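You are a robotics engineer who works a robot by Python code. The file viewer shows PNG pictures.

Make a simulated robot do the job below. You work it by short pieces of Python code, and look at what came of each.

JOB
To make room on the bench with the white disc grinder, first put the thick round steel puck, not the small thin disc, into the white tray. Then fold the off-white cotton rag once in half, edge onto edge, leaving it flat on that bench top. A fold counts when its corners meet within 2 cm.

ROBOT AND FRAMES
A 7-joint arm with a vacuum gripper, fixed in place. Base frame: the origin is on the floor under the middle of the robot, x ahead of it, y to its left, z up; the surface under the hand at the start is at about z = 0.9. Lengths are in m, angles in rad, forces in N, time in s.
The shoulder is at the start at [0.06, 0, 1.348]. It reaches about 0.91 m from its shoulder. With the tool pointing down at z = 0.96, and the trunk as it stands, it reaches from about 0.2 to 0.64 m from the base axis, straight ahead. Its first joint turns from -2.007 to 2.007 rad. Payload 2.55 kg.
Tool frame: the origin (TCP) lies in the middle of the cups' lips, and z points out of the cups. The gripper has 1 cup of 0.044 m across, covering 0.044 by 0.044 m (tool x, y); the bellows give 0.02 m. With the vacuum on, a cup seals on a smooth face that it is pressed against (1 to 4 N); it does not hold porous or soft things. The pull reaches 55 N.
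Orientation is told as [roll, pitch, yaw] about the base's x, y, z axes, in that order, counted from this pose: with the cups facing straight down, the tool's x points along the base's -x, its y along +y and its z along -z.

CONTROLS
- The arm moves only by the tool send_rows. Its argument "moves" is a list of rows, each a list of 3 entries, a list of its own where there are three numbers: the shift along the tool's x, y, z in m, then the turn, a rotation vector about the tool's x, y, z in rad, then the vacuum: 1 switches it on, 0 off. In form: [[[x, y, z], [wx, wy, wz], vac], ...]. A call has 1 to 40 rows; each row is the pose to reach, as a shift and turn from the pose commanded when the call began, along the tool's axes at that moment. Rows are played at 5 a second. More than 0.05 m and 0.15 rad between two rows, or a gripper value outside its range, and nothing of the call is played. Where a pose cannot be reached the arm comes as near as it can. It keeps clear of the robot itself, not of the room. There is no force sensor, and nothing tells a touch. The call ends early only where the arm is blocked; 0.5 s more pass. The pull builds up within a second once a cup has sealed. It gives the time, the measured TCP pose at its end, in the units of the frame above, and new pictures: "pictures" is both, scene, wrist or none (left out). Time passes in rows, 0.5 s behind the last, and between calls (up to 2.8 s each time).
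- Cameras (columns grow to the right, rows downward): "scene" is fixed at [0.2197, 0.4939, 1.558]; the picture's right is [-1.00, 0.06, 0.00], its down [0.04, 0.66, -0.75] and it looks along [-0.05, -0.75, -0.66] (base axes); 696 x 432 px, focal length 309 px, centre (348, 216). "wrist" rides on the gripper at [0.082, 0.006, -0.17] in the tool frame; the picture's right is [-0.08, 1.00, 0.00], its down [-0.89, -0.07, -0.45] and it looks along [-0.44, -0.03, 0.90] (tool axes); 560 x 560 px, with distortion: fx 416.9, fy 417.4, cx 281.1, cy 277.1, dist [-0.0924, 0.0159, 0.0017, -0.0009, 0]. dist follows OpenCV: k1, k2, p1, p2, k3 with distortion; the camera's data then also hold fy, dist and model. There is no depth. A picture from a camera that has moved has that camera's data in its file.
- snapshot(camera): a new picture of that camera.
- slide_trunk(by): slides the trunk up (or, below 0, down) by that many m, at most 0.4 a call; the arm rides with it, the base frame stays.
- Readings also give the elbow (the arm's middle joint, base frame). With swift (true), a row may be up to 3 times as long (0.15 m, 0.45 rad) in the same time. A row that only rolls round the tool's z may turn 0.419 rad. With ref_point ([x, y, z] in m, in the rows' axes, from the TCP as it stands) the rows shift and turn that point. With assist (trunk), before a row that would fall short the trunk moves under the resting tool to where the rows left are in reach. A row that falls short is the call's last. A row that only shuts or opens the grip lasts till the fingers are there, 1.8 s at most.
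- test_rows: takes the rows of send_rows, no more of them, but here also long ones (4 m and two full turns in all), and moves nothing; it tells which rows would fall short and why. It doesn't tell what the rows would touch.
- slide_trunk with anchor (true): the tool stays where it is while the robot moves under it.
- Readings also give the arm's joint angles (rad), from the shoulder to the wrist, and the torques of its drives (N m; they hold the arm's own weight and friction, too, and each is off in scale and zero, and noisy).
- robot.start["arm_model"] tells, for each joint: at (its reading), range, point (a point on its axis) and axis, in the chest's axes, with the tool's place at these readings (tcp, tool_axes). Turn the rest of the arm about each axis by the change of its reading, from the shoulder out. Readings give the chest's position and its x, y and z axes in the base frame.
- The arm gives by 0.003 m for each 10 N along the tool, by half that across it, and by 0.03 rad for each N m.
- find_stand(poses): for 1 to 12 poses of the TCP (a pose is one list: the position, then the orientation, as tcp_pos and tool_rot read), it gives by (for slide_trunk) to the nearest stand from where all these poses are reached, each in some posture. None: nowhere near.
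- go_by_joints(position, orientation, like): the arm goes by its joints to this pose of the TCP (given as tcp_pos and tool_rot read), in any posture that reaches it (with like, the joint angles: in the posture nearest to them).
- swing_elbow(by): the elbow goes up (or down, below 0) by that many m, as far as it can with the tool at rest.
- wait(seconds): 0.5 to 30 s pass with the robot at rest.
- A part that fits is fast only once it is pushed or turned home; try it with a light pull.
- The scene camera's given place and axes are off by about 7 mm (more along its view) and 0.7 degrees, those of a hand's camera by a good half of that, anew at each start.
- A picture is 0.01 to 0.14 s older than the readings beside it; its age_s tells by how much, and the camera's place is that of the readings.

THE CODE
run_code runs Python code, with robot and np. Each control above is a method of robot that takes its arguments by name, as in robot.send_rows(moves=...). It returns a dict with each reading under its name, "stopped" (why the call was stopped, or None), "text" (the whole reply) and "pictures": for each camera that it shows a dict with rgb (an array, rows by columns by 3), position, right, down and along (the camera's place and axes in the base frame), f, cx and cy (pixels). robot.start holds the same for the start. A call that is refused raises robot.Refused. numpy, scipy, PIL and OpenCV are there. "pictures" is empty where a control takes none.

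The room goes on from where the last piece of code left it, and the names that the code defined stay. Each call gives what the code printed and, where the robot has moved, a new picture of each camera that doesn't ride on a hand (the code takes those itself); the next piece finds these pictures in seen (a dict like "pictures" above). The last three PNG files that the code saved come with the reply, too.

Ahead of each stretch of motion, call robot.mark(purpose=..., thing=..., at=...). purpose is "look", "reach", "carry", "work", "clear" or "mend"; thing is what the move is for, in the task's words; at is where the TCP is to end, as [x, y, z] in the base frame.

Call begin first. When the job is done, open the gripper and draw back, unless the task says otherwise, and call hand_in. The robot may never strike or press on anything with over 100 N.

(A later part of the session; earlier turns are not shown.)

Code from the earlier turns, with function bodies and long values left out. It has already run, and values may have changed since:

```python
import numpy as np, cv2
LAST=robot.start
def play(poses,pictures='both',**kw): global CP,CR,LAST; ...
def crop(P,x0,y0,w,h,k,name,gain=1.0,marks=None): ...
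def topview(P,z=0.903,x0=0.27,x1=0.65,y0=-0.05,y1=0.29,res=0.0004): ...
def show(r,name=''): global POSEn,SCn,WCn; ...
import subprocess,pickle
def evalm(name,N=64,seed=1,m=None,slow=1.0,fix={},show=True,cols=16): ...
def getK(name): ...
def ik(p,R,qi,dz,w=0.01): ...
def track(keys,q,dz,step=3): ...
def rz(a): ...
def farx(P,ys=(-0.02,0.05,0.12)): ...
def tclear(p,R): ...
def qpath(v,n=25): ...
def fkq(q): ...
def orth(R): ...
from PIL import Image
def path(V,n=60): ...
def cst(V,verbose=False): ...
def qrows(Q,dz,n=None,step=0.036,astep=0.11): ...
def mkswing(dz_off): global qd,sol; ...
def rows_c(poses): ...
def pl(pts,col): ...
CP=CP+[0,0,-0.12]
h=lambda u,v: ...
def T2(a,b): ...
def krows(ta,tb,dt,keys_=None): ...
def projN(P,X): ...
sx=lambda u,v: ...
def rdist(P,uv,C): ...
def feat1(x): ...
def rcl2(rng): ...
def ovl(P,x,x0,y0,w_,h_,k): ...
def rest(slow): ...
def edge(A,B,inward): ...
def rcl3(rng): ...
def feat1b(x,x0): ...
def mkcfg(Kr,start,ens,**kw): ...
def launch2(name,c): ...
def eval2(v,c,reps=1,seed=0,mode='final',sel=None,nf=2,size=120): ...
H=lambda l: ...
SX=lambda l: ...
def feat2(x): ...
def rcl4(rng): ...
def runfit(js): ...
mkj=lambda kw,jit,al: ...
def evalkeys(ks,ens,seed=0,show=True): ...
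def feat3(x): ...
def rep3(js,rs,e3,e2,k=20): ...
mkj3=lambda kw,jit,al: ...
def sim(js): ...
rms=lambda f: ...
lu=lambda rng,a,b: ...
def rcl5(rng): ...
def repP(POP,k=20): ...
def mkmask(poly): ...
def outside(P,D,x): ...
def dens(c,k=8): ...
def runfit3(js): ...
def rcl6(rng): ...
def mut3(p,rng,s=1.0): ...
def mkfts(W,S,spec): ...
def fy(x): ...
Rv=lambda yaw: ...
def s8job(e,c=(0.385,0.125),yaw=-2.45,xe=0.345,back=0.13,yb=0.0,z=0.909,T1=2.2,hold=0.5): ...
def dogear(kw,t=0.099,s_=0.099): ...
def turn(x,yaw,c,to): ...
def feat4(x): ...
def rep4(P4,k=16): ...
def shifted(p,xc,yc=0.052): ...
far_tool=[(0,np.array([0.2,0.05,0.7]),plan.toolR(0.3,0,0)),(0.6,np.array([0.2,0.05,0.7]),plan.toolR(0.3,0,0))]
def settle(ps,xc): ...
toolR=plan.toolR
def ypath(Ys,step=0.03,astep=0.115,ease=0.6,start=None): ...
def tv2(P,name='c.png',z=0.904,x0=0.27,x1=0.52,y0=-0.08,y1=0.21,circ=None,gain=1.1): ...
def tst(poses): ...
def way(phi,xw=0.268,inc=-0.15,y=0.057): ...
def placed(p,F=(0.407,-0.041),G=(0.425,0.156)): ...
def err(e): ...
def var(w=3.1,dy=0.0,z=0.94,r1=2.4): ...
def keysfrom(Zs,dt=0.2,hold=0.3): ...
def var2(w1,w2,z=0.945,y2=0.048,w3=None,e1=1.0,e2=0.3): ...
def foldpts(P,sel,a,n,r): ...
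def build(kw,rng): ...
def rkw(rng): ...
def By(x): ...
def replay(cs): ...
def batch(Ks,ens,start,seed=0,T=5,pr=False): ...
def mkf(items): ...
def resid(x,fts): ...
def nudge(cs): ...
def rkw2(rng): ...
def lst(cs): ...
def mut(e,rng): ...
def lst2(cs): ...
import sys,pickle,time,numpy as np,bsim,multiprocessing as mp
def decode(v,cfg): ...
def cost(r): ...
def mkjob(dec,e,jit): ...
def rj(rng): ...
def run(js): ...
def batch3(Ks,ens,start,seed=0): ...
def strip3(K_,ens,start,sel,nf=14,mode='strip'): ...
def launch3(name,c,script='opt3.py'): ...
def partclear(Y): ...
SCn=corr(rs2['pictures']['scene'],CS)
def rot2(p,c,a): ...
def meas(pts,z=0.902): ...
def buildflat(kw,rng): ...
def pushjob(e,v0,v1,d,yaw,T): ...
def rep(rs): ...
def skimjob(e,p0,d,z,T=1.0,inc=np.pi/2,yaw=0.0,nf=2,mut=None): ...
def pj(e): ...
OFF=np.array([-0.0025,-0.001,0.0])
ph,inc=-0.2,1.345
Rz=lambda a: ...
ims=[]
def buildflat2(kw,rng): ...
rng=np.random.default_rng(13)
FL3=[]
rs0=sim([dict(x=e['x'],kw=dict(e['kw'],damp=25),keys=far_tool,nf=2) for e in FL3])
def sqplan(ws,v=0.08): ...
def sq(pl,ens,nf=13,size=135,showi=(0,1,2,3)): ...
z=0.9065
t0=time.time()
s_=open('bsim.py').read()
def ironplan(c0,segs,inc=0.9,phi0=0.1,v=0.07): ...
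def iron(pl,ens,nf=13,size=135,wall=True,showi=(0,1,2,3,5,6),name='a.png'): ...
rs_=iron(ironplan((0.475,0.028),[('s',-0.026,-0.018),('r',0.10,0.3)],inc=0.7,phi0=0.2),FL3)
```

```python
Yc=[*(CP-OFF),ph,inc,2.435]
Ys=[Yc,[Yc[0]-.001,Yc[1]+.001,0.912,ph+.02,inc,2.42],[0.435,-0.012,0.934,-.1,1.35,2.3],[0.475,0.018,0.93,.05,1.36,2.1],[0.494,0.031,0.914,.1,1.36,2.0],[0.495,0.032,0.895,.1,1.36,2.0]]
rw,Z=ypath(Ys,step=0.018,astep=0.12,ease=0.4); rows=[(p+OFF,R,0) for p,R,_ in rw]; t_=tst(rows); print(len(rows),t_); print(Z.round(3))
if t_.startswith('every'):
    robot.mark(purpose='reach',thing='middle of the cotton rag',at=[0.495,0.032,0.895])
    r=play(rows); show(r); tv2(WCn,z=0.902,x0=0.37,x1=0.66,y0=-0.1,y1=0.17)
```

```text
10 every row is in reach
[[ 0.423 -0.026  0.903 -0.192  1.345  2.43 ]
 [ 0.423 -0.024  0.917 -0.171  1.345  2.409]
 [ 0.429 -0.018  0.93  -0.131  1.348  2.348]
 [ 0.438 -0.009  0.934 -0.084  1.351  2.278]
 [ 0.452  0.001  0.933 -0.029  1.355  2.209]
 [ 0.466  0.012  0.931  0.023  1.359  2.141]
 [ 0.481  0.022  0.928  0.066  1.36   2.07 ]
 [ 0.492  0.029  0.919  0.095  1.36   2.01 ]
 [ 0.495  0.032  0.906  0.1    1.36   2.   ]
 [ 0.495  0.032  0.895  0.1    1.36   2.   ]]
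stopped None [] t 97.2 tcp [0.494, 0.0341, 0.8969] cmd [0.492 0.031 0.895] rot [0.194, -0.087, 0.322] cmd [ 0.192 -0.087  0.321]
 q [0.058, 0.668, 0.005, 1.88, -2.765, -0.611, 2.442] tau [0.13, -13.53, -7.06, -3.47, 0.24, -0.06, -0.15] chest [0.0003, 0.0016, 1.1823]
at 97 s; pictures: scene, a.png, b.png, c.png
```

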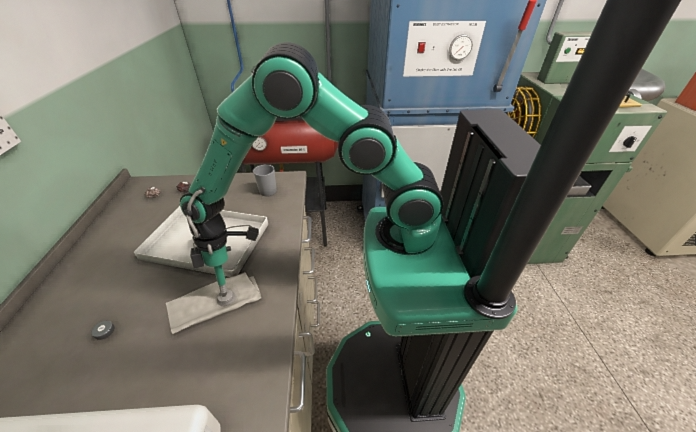

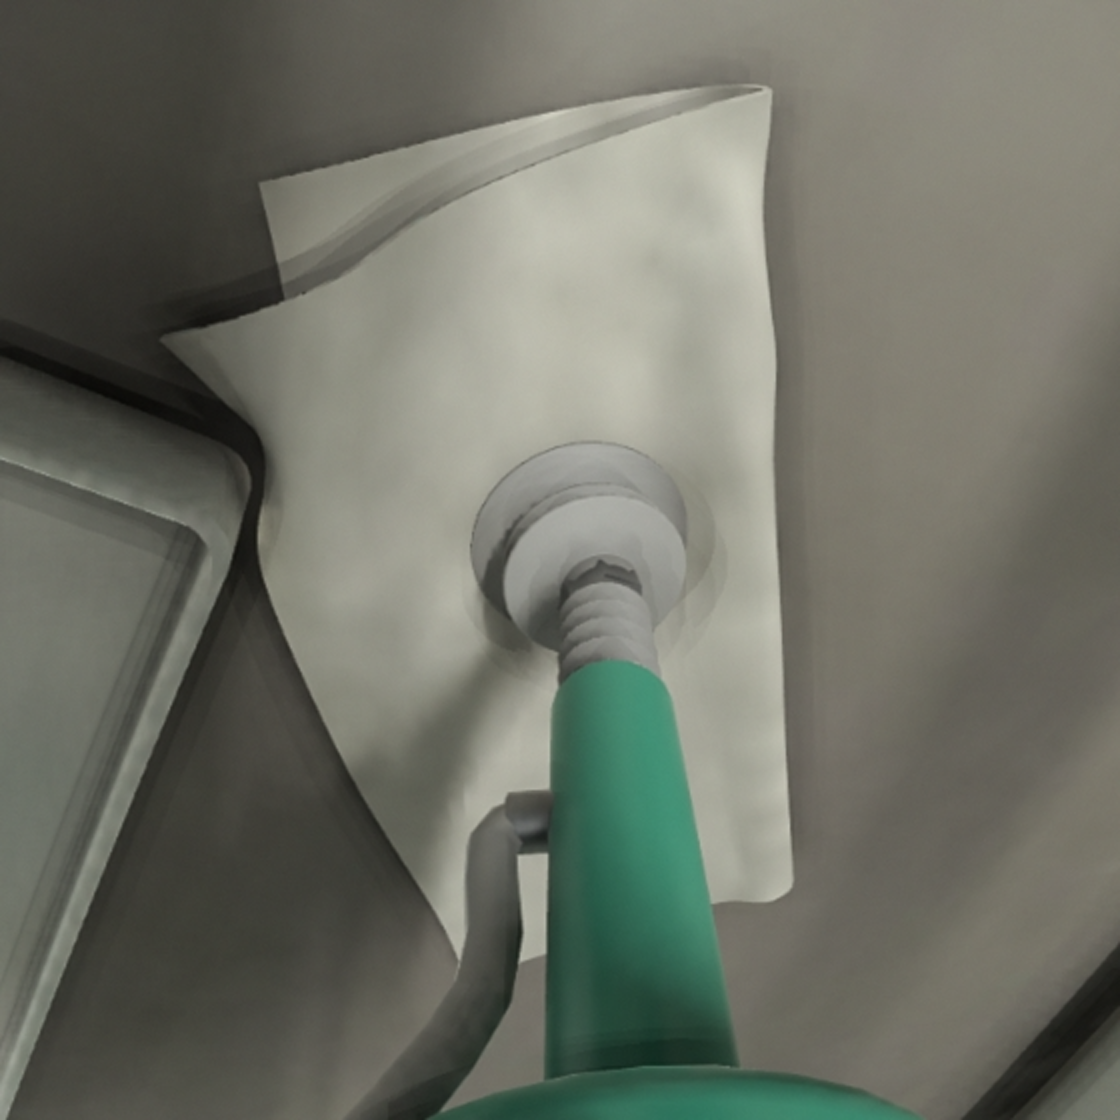

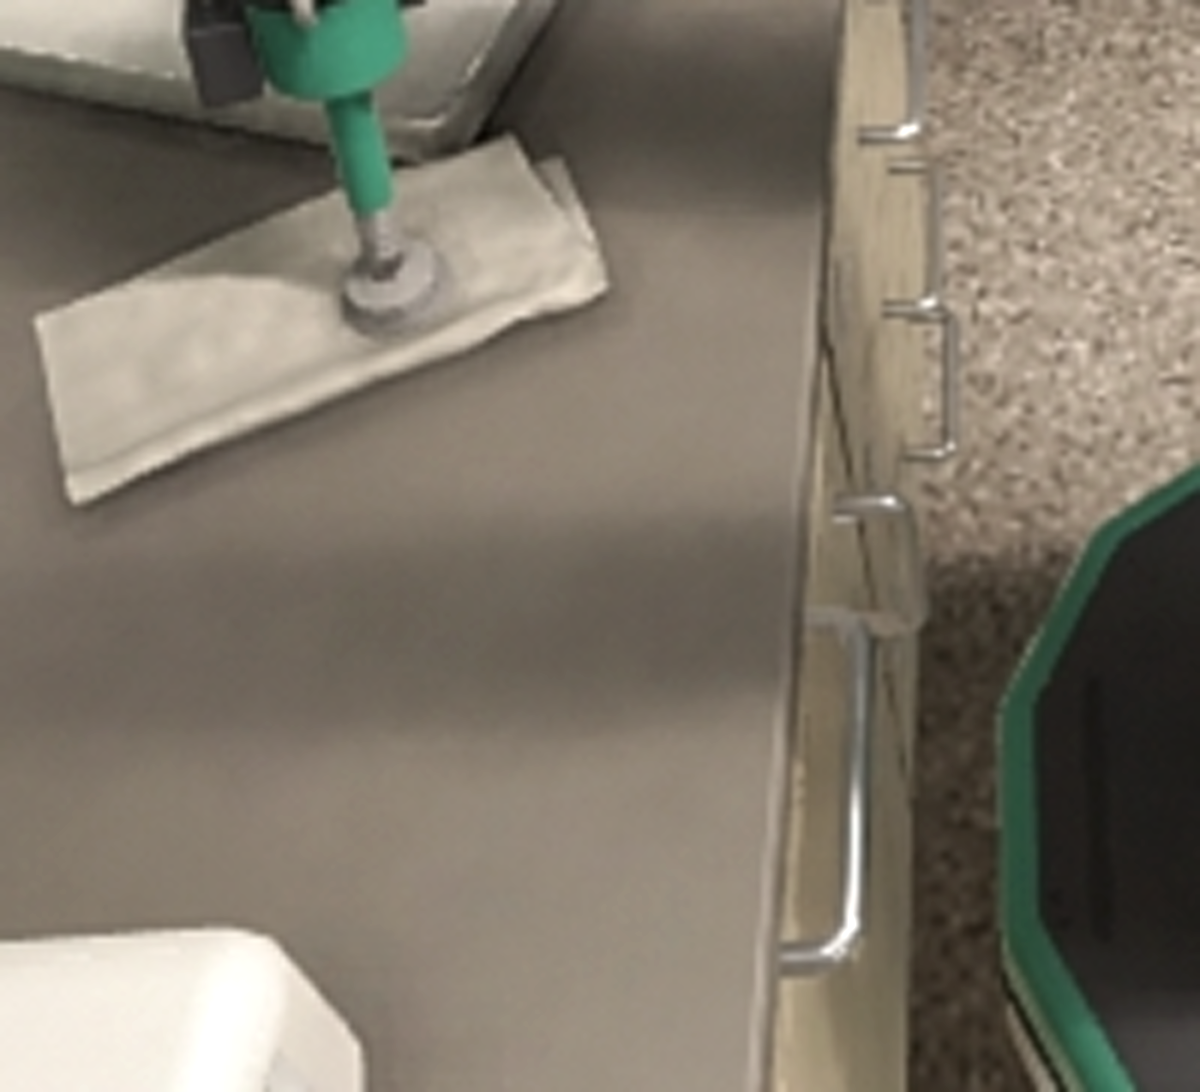

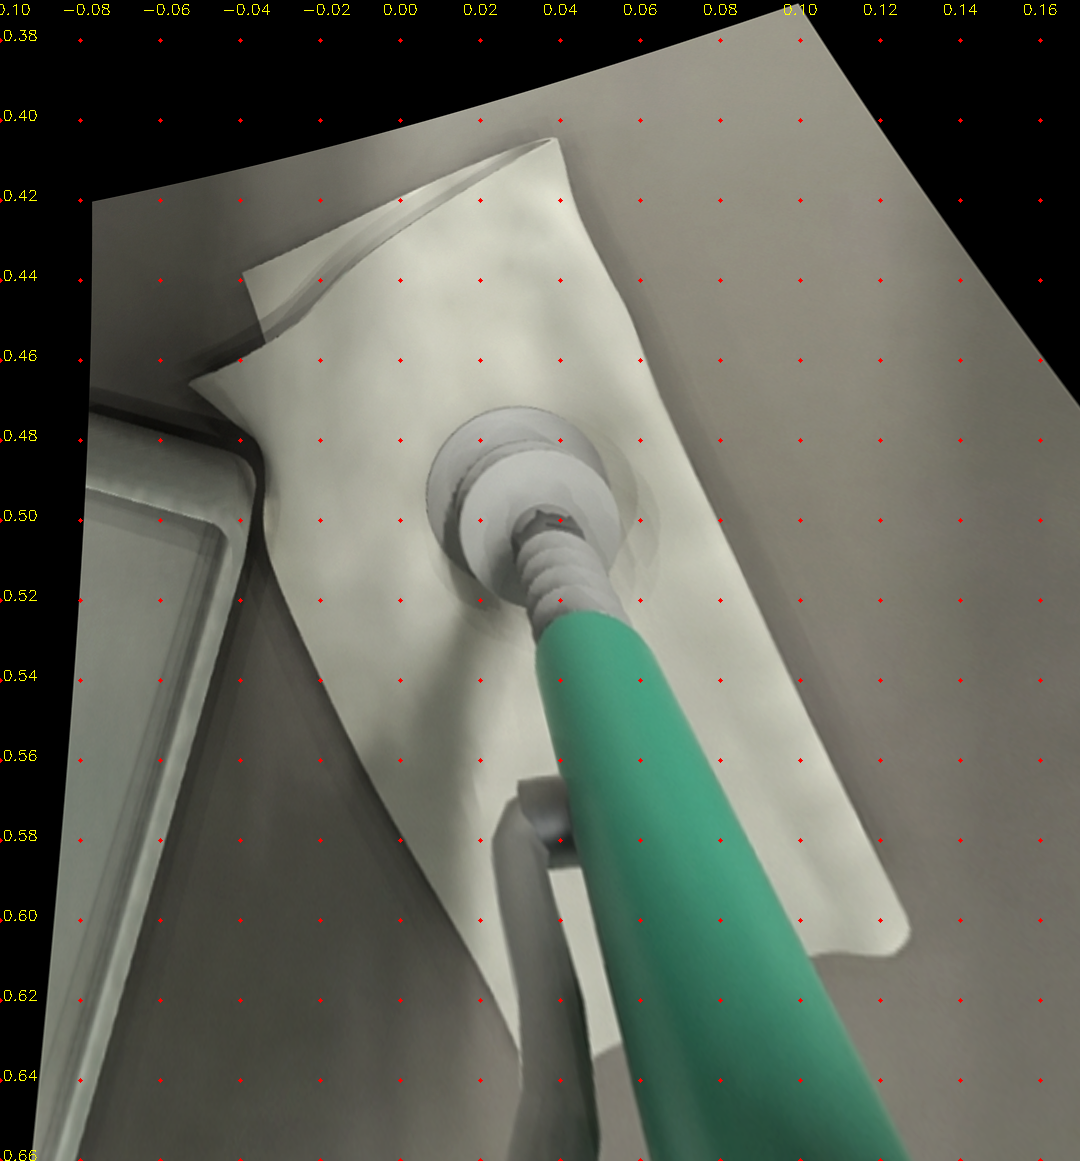

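```python
import time, inspect
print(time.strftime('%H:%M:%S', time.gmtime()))
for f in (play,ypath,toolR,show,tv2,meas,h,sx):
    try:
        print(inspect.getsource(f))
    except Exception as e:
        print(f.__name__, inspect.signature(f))
w=robot.snapshot(camera='wrist'); s=robot.snapshot(camera='scene')
r=dict(w); r['pictures']={**w['pictures'],**s['pictures']}
show(r)
tv2(WCn,z=0.902,x0=0.36,x1=0.70,y0=-0.14,y1=0.20)
print(CP, OFF)
```

```text
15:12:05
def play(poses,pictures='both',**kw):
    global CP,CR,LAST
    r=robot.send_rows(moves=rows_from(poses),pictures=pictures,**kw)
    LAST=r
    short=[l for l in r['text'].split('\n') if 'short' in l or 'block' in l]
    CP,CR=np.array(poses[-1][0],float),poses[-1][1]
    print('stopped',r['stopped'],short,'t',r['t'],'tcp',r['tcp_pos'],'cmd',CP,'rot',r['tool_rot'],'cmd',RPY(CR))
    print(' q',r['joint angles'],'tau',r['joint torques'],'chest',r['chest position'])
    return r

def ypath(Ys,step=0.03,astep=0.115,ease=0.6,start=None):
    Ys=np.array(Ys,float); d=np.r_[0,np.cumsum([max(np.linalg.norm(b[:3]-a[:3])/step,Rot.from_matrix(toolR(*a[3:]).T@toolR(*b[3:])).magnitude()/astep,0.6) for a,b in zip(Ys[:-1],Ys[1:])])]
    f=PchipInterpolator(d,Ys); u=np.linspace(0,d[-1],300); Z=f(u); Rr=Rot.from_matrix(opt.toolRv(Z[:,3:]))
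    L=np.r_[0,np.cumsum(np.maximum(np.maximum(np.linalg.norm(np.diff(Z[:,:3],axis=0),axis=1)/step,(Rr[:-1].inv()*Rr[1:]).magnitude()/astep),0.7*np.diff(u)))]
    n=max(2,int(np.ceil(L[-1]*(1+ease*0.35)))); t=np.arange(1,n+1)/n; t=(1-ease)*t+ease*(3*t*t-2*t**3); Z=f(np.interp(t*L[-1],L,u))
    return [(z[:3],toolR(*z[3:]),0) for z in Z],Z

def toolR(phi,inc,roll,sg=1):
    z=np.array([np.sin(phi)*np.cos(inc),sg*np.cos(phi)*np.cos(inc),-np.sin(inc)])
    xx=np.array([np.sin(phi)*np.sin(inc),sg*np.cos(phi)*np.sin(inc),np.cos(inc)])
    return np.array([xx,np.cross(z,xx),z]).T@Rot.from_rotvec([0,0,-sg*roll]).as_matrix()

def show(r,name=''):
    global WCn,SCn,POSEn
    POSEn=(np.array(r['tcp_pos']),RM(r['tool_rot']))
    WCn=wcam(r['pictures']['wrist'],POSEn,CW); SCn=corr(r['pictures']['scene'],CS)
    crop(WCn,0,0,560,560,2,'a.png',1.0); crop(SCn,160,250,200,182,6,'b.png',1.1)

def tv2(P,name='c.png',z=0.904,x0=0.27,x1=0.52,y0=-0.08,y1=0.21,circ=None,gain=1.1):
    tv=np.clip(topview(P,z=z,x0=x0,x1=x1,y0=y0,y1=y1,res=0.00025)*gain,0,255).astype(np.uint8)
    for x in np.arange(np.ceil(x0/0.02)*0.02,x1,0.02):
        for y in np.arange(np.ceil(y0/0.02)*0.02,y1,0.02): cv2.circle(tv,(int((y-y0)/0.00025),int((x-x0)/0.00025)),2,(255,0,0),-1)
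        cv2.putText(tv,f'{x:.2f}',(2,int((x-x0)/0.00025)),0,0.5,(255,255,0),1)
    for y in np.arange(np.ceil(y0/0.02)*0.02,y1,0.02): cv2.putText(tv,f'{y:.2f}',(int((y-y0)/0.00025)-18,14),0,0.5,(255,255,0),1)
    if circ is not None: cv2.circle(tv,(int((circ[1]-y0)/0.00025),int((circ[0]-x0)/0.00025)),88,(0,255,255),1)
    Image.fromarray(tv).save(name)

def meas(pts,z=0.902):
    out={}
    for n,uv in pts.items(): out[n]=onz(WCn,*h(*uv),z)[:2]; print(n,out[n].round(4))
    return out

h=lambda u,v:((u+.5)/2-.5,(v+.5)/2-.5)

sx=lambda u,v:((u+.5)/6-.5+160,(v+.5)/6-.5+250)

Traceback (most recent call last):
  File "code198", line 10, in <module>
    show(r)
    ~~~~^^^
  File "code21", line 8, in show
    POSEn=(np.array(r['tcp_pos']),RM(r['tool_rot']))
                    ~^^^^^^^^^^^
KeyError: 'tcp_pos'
at 97 s; pictures: none, as the robot has not moved
```

```python
def snap():
    w=robot.snapshot(camera='wrist'); s=robot.snapshot(camera='scene')
    r=dict(LAST); r['pictures']={**w['pictures'],**s['pictures']}
    show(r); return r
r=snap()
tv2(WCn,z=0.902,x0=0.36,x1=0.70,y0=-0.14,y1=0.20)
print(CP, OFF, LAST['tcp_pos'])
```

```text
[0.492 0.031 0.895] [-0.003 -0.001  0.   ] [0.494, 0.0341, 0.8969]
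at 97 s; pictures: a.png, b.png, c.png
```

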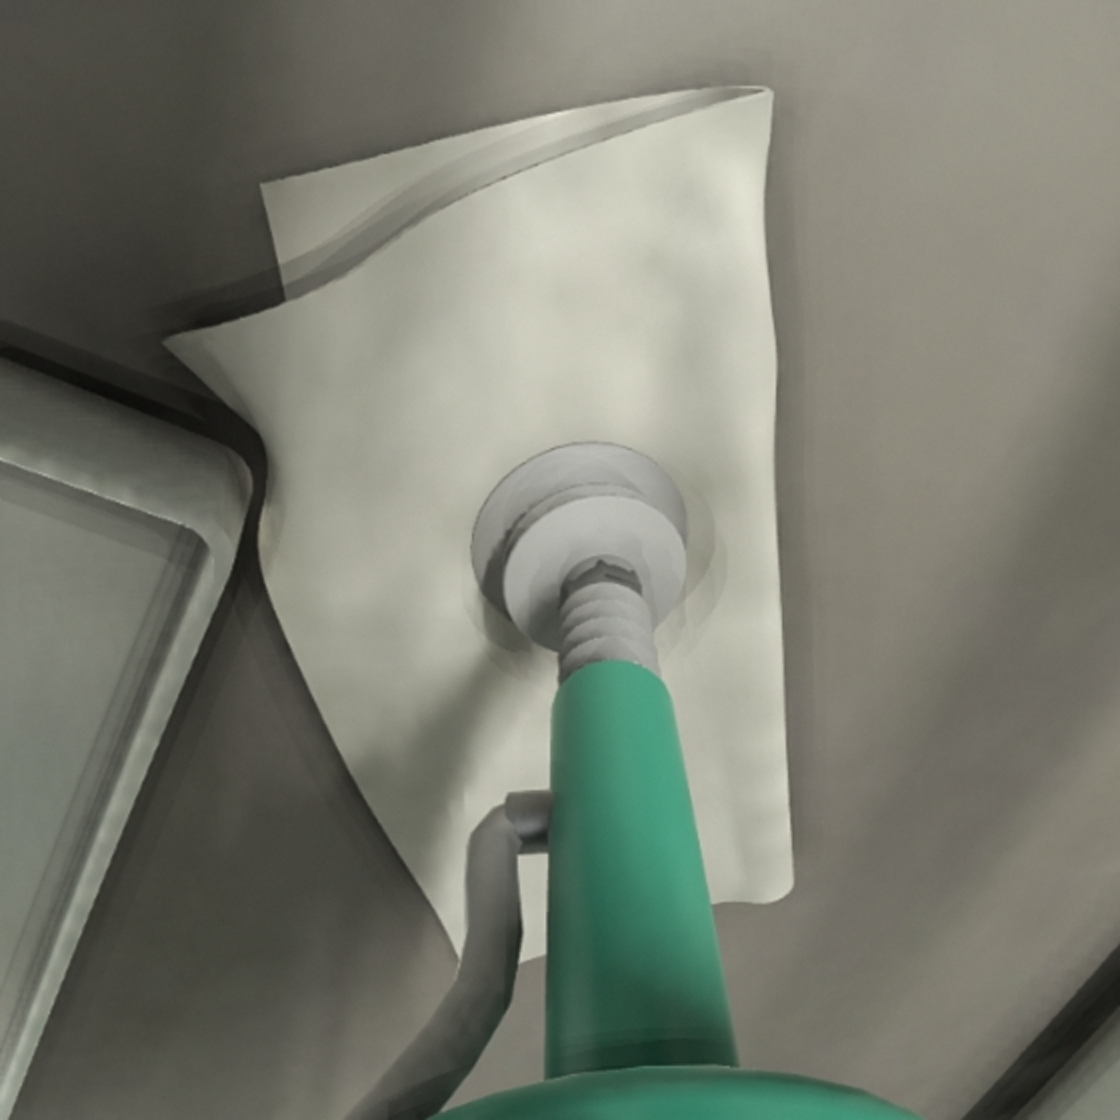

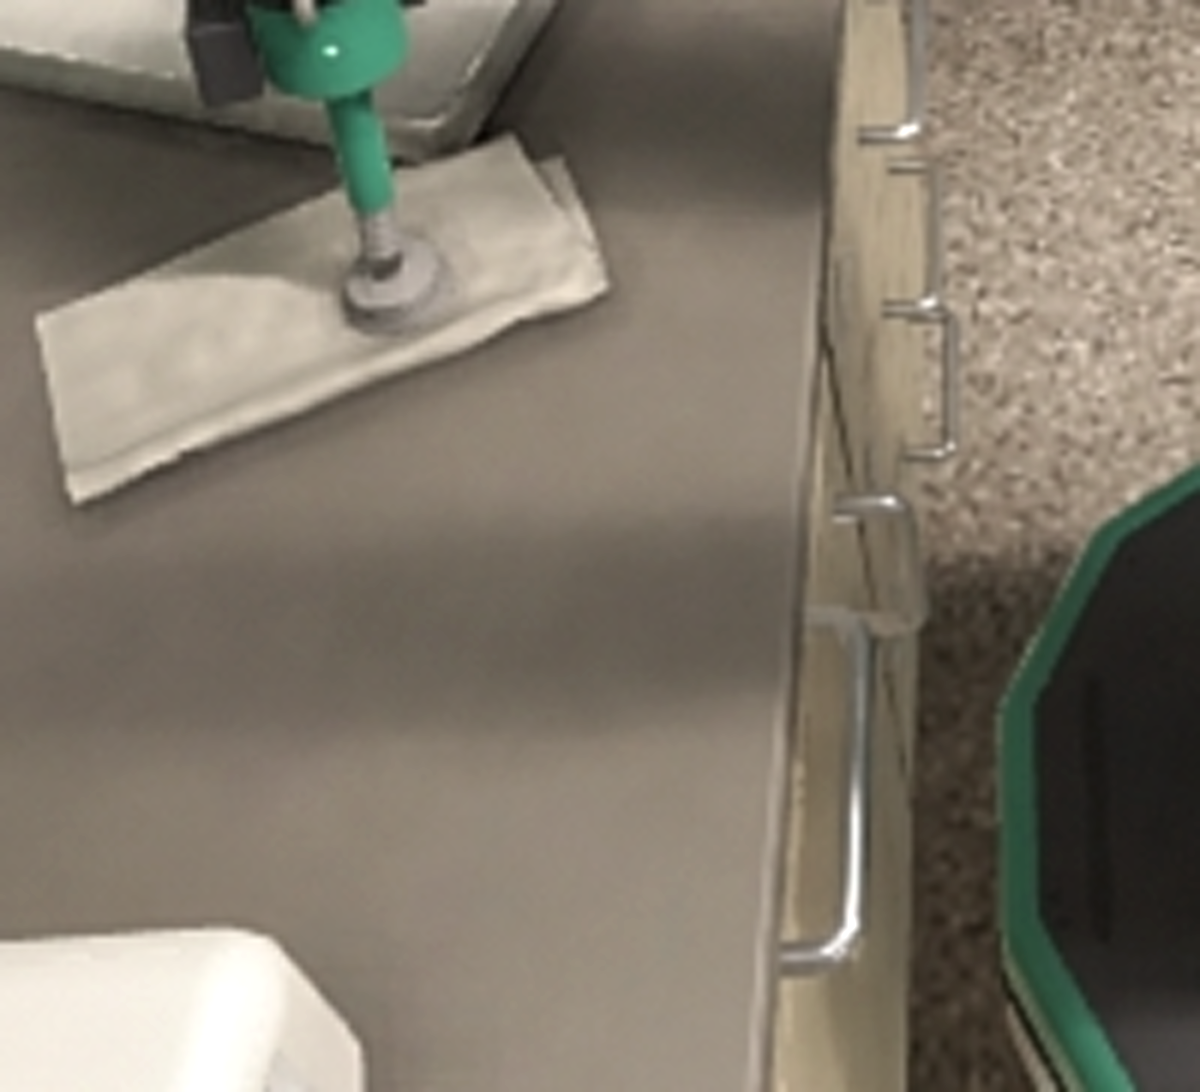

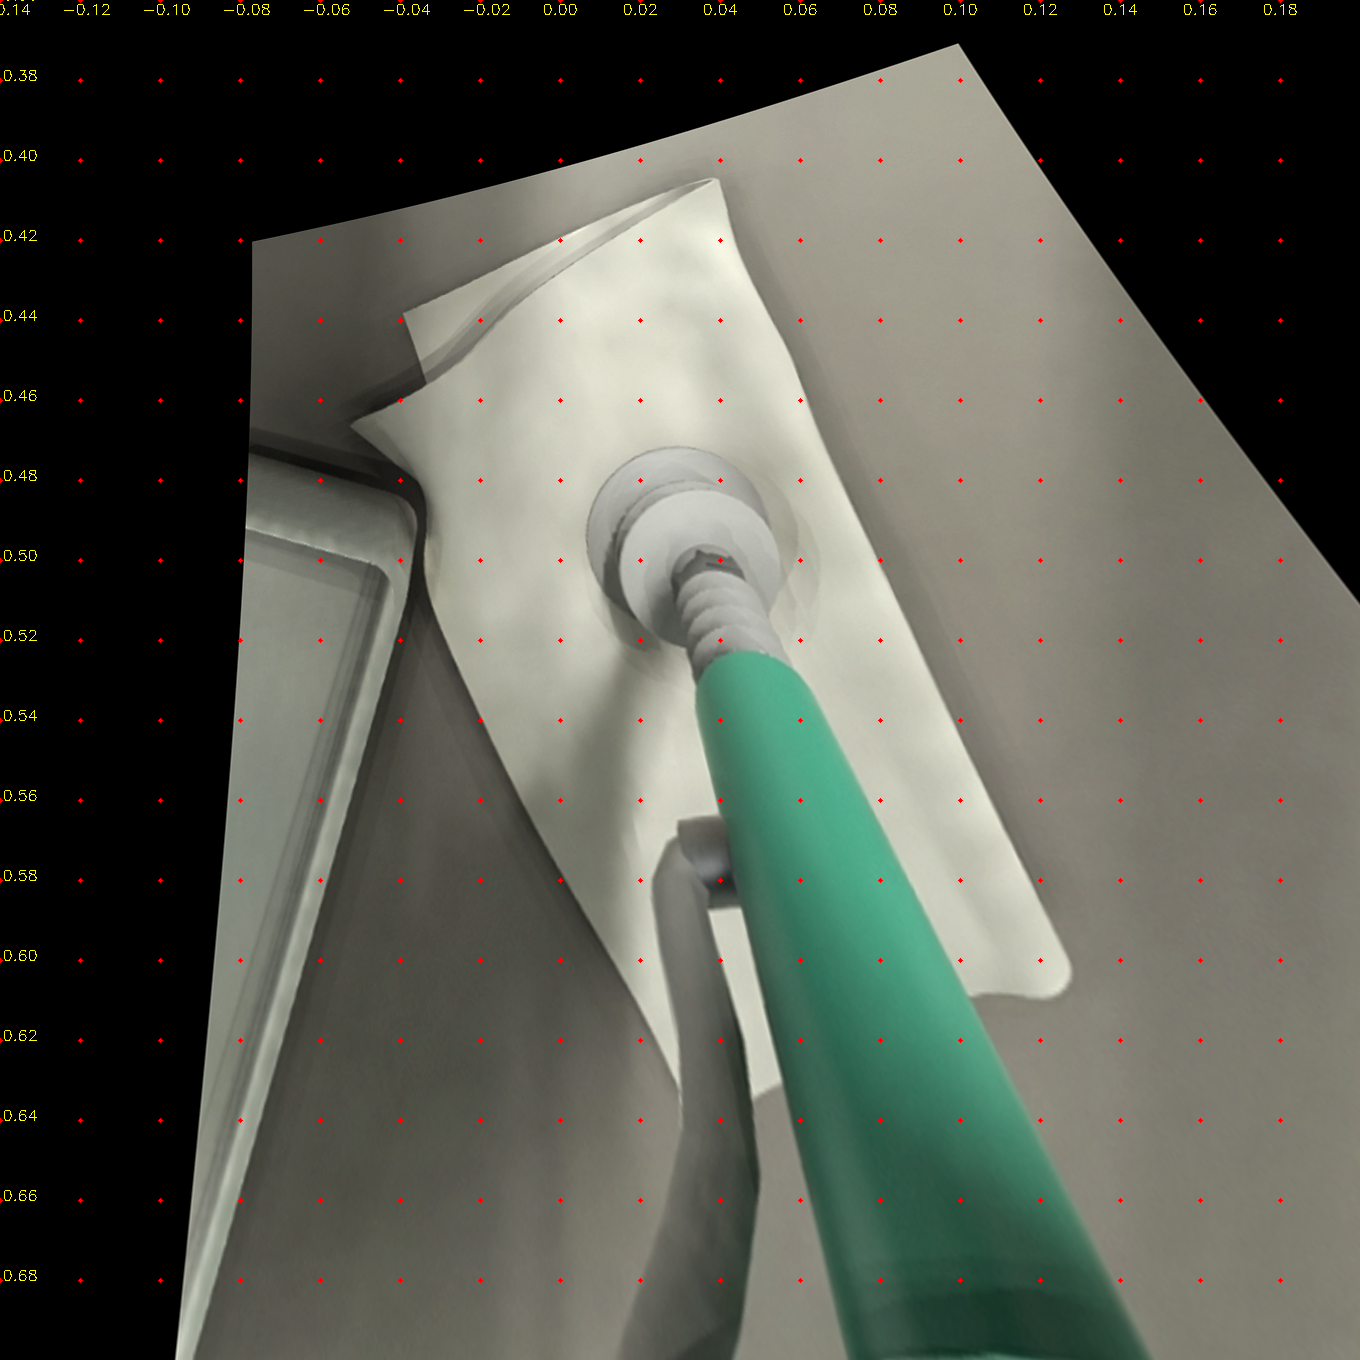

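```python
Image.fromarray(SCn['rgb']).resize((1392,864),Image.LANCZOS).save('a.png')
tv=topview(SCn,z=0.902,x0=0.30,x1=0.90,y0=-0.5,y1=0.35,res=0.0006)
Image.fromarray(np.clip(tv*1.1,0,255).astype(np.uint8)).save('b.png')
crop(SCn,90,290,100,90,10,'c.png',1.1)
import types
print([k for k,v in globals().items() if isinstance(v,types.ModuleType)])
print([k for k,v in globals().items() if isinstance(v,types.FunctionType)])
```

```text
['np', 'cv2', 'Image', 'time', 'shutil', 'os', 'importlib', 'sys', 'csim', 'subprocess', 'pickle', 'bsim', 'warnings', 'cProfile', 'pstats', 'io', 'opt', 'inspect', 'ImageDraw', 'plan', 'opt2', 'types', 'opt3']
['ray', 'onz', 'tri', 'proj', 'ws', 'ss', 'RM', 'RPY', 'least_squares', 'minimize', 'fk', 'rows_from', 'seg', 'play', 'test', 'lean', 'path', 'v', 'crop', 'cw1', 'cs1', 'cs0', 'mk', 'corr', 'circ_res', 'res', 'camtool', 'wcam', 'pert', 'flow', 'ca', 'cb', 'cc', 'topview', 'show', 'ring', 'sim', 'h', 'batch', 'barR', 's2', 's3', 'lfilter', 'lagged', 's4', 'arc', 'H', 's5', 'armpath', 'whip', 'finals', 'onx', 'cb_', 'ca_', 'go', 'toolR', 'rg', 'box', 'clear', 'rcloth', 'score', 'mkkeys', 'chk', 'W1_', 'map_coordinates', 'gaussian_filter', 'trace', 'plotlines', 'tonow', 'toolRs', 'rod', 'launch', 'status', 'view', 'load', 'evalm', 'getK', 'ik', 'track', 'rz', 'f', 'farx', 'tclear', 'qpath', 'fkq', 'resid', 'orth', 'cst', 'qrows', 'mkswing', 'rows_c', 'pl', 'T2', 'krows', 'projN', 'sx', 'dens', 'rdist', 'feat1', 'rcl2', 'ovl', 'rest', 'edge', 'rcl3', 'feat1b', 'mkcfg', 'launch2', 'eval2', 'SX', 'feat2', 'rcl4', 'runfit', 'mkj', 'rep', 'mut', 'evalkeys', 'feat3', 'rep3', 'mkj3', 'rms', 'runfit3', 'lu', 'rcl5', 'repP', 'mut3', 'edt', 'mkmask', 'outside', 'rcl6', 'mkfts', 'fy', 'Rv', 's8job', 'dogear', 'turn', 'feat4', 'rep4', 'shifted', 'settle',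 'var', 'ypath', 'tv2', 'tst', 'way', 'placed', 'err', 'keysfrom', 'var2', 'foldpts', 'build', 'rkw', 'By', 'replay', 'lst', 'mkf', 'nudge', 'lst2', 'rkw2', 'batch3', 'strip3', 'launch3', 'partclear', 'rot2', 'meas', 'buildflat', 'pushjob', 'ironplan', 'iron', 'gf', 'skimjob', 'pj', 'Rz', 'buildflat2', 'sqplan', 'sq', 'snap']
at 97 s; pictures: a.png, b.png, c.png
```

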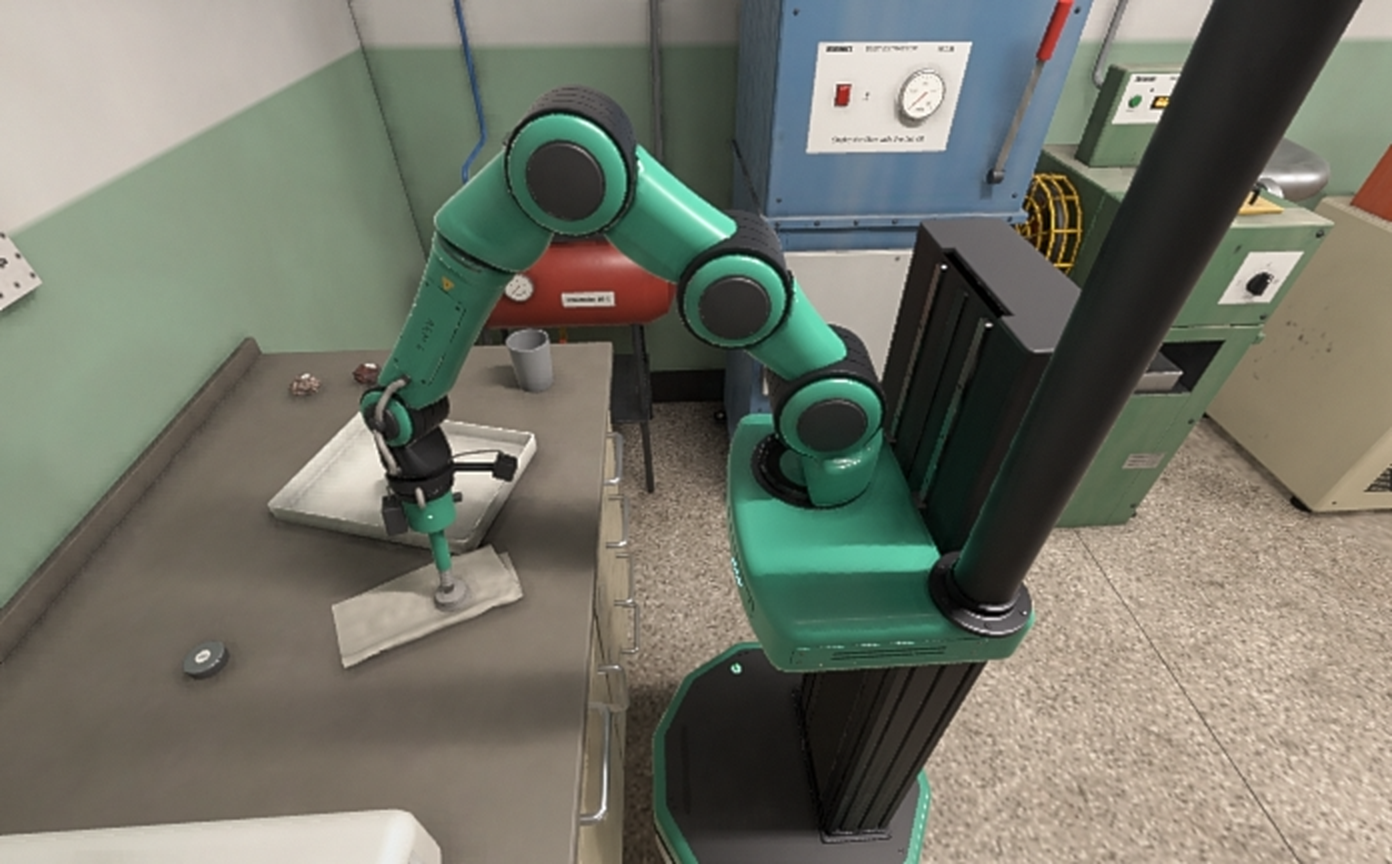

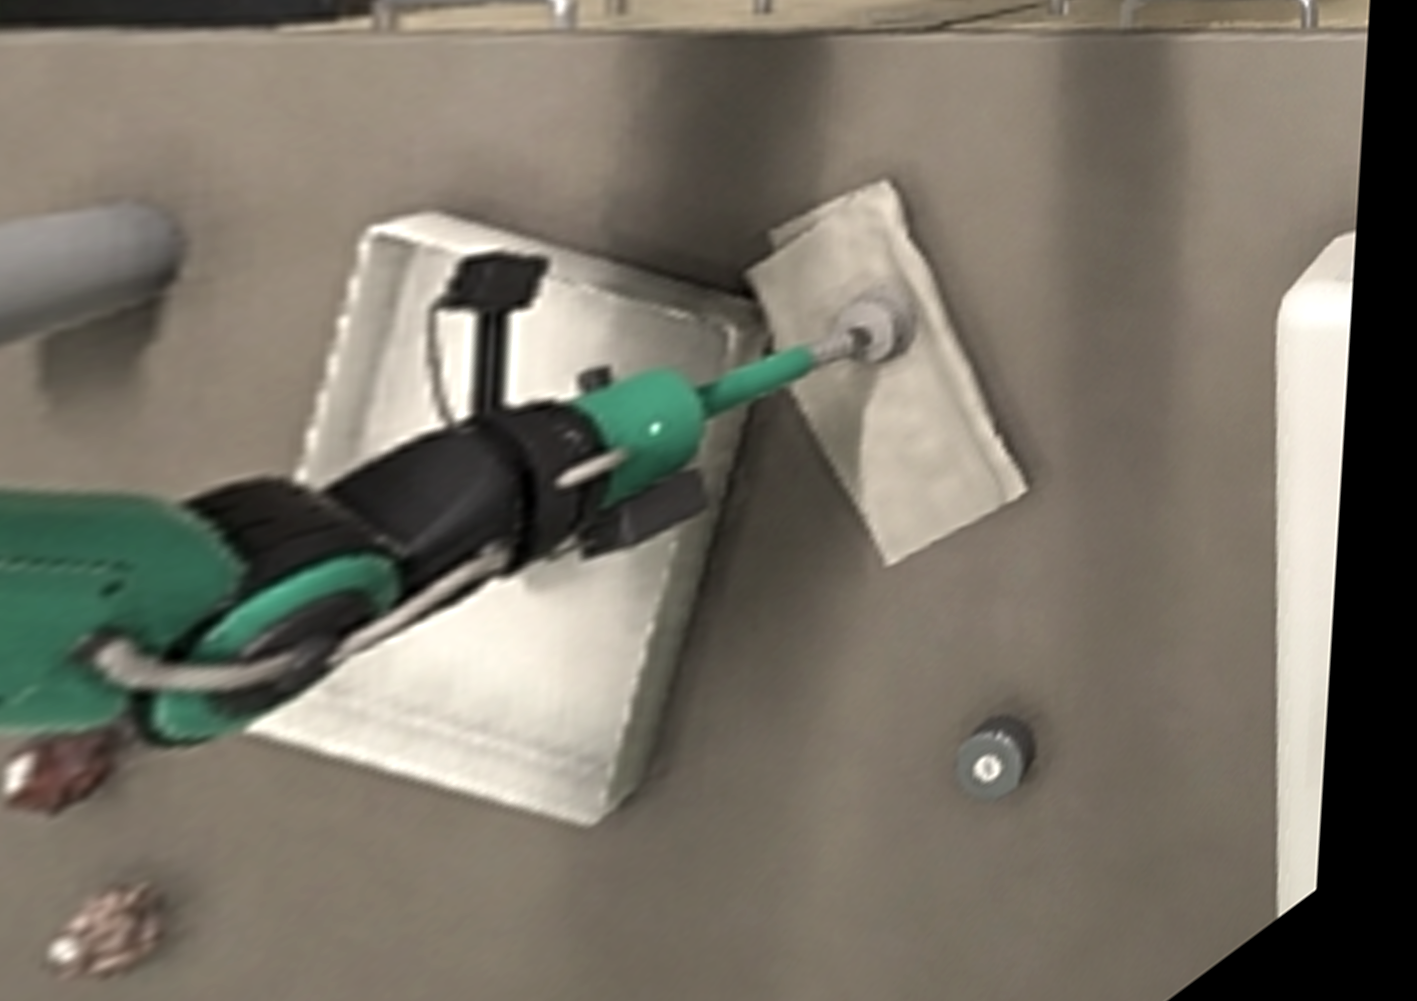

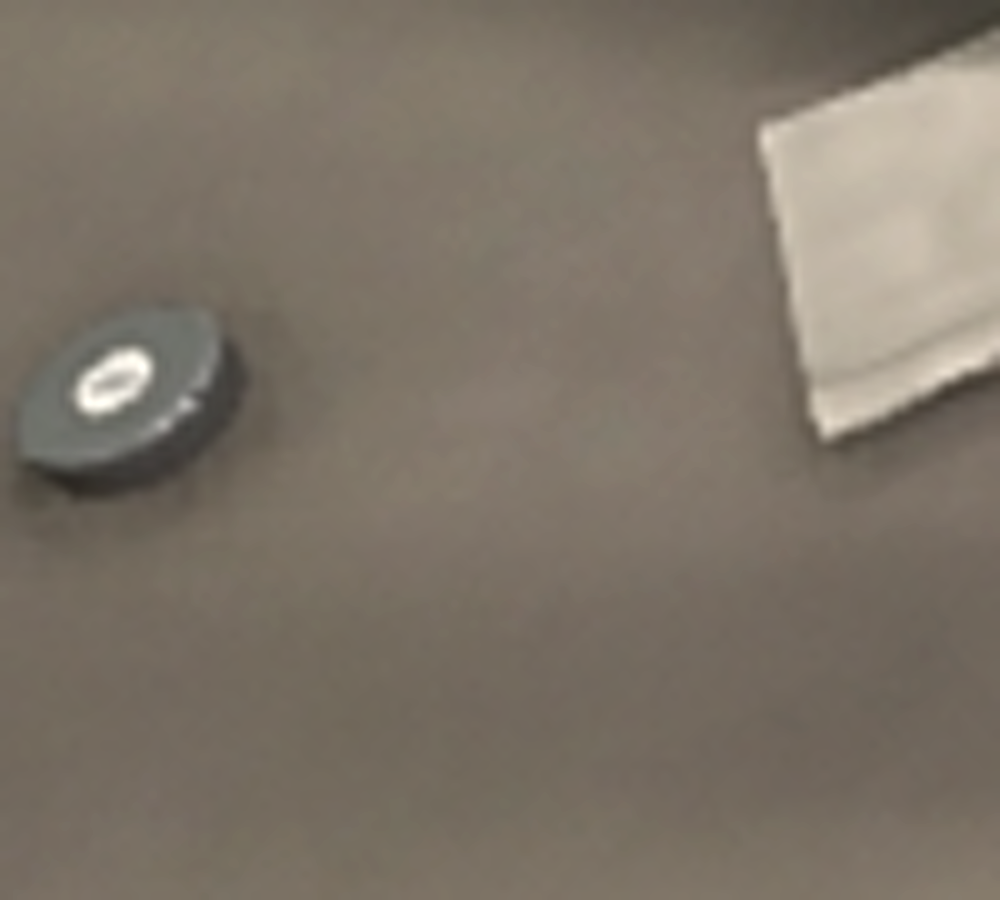

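```python
pts=meas(dict(F=(260,184),C=(163,341),A=(772,90),X=(285,299),tc=(255,470)))
c0=np.array([0.494,0.030])
TC=np.array([0.484,-0.036]); wd=np.array([0.963,-0.269]); wn=np.array([0.269,0.963])
def traydist(p):
    a=(p-TC)@wd; b=(p-TC)@wn
    return np.hypot(min(a,0),max(b,0)) if (a<0 or b>0) else -min(a,-b)
rag=dict(F=pts['F'],C=np.array([0.468,-0.062]),A=pts['A'],E1=np.array([0.50,-0.045]),E2=np.array([0.54,-0.022]),N=np.array([0.452,-0.04]))
Ys=[[0.495,0.032,.895,.1,1.36,2.0],[0.495,0.062,.895,.1,1.36,2.1],[0.502,0.077,.895,.1,1.36,2.5],[0.506,0.068,.895,.1,1.36,2.77],[0.504,0.054,.895,.1,1.36,2.80]]
Yo=[np.r_[np.array(y[:3])+OFF,y[3:]] for y in Ys]
rows,Z=ypath(Yo,step=0.018,astep=0.12,ease=0.4)
for z in Z:
    d=z[:2]-Yo[0][:2]; a=z[5]-2.0
    print(z.round(3),{k:round(traydist(rot2(p,c0,a)+d),3) for k,p in rag.items()})
print({k:(rot2(p,c0,a)+d).round(3) for k,p in rag.items()})
print(tst(rows))
```

```text
F [ 0.438 -0.039]
C [ 0.466 -0.052]
A [0.405 0.039]
X [ 0.456 -0.034]
tc [ 0.488 -0.036]
[0.492 0.041 0.895 0.1   1.36  2.021] {'F': np.float64(0.044), 'C': np.float64(0.009), 'A': np.float64(0.116), 'E1': np.float64(0.006), 'E2': np.float64(0.04), 'N': np.float64(0.031)}
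[0.492 0.055 0.895 0.1   1.36  2.062] {'F': np.float64(0.045), 'C': np.float64(0.009), 'A': np.float64(0.123), 'E1': np.float64(0.02), 'E2': np.float64(0.055), 'N': np.float64(0.032)}
[0.493 0.065 0.895 0.1   1.36  2.155] {'F': np.float64(0.041), 'C': np.float64(0.006), 'A': np.float64(0.124), 'E1': np.float64(0.034), 'E2': np.float64(0.071), 'N': np.float64(0.032)}
[0.495 0.071 0.895 0.1   1.36  2.267] {'F': np.float64(0.034), 'C': np.float64(0.013), 'A': np.float64(0.119), 'E1': np.float64(0.044), 'E2': np.float64(0.085), 'N': np.float64(0.029)}
[0.497 0.075 0.895 0.1   1.36  2.383] {'F': np.float64(0.027), 'C': np.float64(0.021), 'A': np.float64(0.111), 'E1': np.float64(0.054), 'E2': np.float64(0.096), 'N': np.float64(0.029)}
[0.499 0.076 0.895 0.1   1.36  2.499] {'F': np.float64(0.024), 'C': np.float64(0.027), 'A': np.float64(0.101), 'E1': np.float64(0.062), 'E2': np.float64(0.106), 'N': np.float64(0.032)}
[0.501 0.075 0.895 0.1   1.36  2.611] {'F': np.float64(0.024), 'C': np.float64(0.032), 'A': np.float64(0.089), 'E1': np.float64(0.068), 'E2': np.float64(0.113), 'N': np.float64(0.034)}
[0.503 0.071 0.895 0.1   1.36  2.713] {'F': np.float64(0.023), 'C': np.float64(0.035), 'A': np.float64(0.076), 'E1': np.float64(0.071), 'E2': np.float64(0.117), 'N': np.float64(0.034)}
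[0.503 0.063 0.895 0.1   1.36  2.784] {'F': np.float64(0.018), 'C': np.float64(0.032), 'A': np.float64(0.064), 'E1': np.float64(0.069), 'E2': np.float64(0.115), 'N': np.float64(0.029)}
[0.502 0.053 0.895 0.1   1.36  2.8  ] {'F': np.float64(0.008), 'C': np.float64(0.023), 'A': np.float64(0.058), 'E1': np.float64(0.059), 'E2': np.float64(0.105), 'N': np.float64(0.02)}
{'F': array([ 0.514, -0.036]), 'C': array([ 0.551, -0.031]), 'A': array([ 0.434, -0.006]), 'E1': array([0.561, 0.004]), 'E2': array([0.572, 0.049]), 'N': array([ 0.524, -0.027])}
every row is in reach
at 97 s; pictures: scene
```

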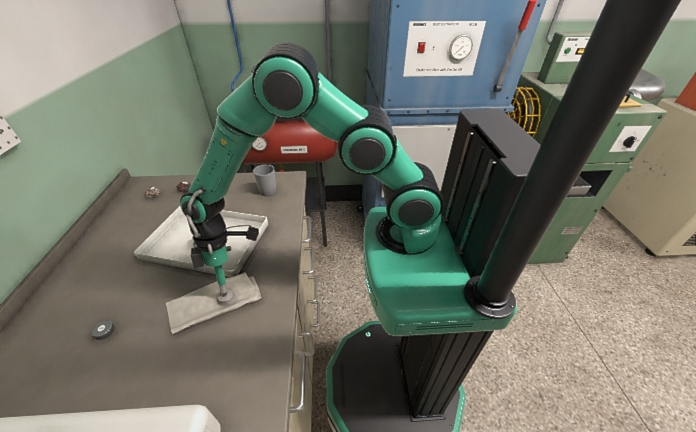

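```python
Ys=[[0.495,0.032,.895,.1,1.36,2.0],[0.490,0.062,.895,.1,1.36,2.08],[0.498,0.078,.895,.1,1.36,2.5],[0.505,0.068,.895,.1,1.36,2.77],[0.504,0.054,.895,.1,1.36,2.80]]
Yo=[np.r_[np.array(y[:3])+OFF,y[3:]] for y in Ys]
rows,Z=ypath(Yo,step=0.018,astep=0.12,ease=0.4)
robot.mark(purpose='mend',thing='off-white cotton rag',at=[0.504,0.054,0.897])
r=play(rows); Ycur=np.array(Ys[-1]); show(r)
tv2(WCn,z=0.902,x0=0.38,x1=0.68,y0=-0.10,y1=0.22)
```

```text
stopped None [] t 99.6 tcp [0.5055, 0.0568, 0.8954] cmd [0.502 0.053 0.895] rot [0.069, -0.202, 1.121] cmd [ 0.072 -0.198  1.122]
 q [0.007, 0.674, 0.033, 1.824, -2.77, -0.621, 1.702] tau [-0.68, -12.88, -7.76, -3.78, 0.0, -0.04, -0.05] chest [0.0003, 0.0014, 1.1822]
at 100 s; pictures: scene, a.png, b.png, c.png
```

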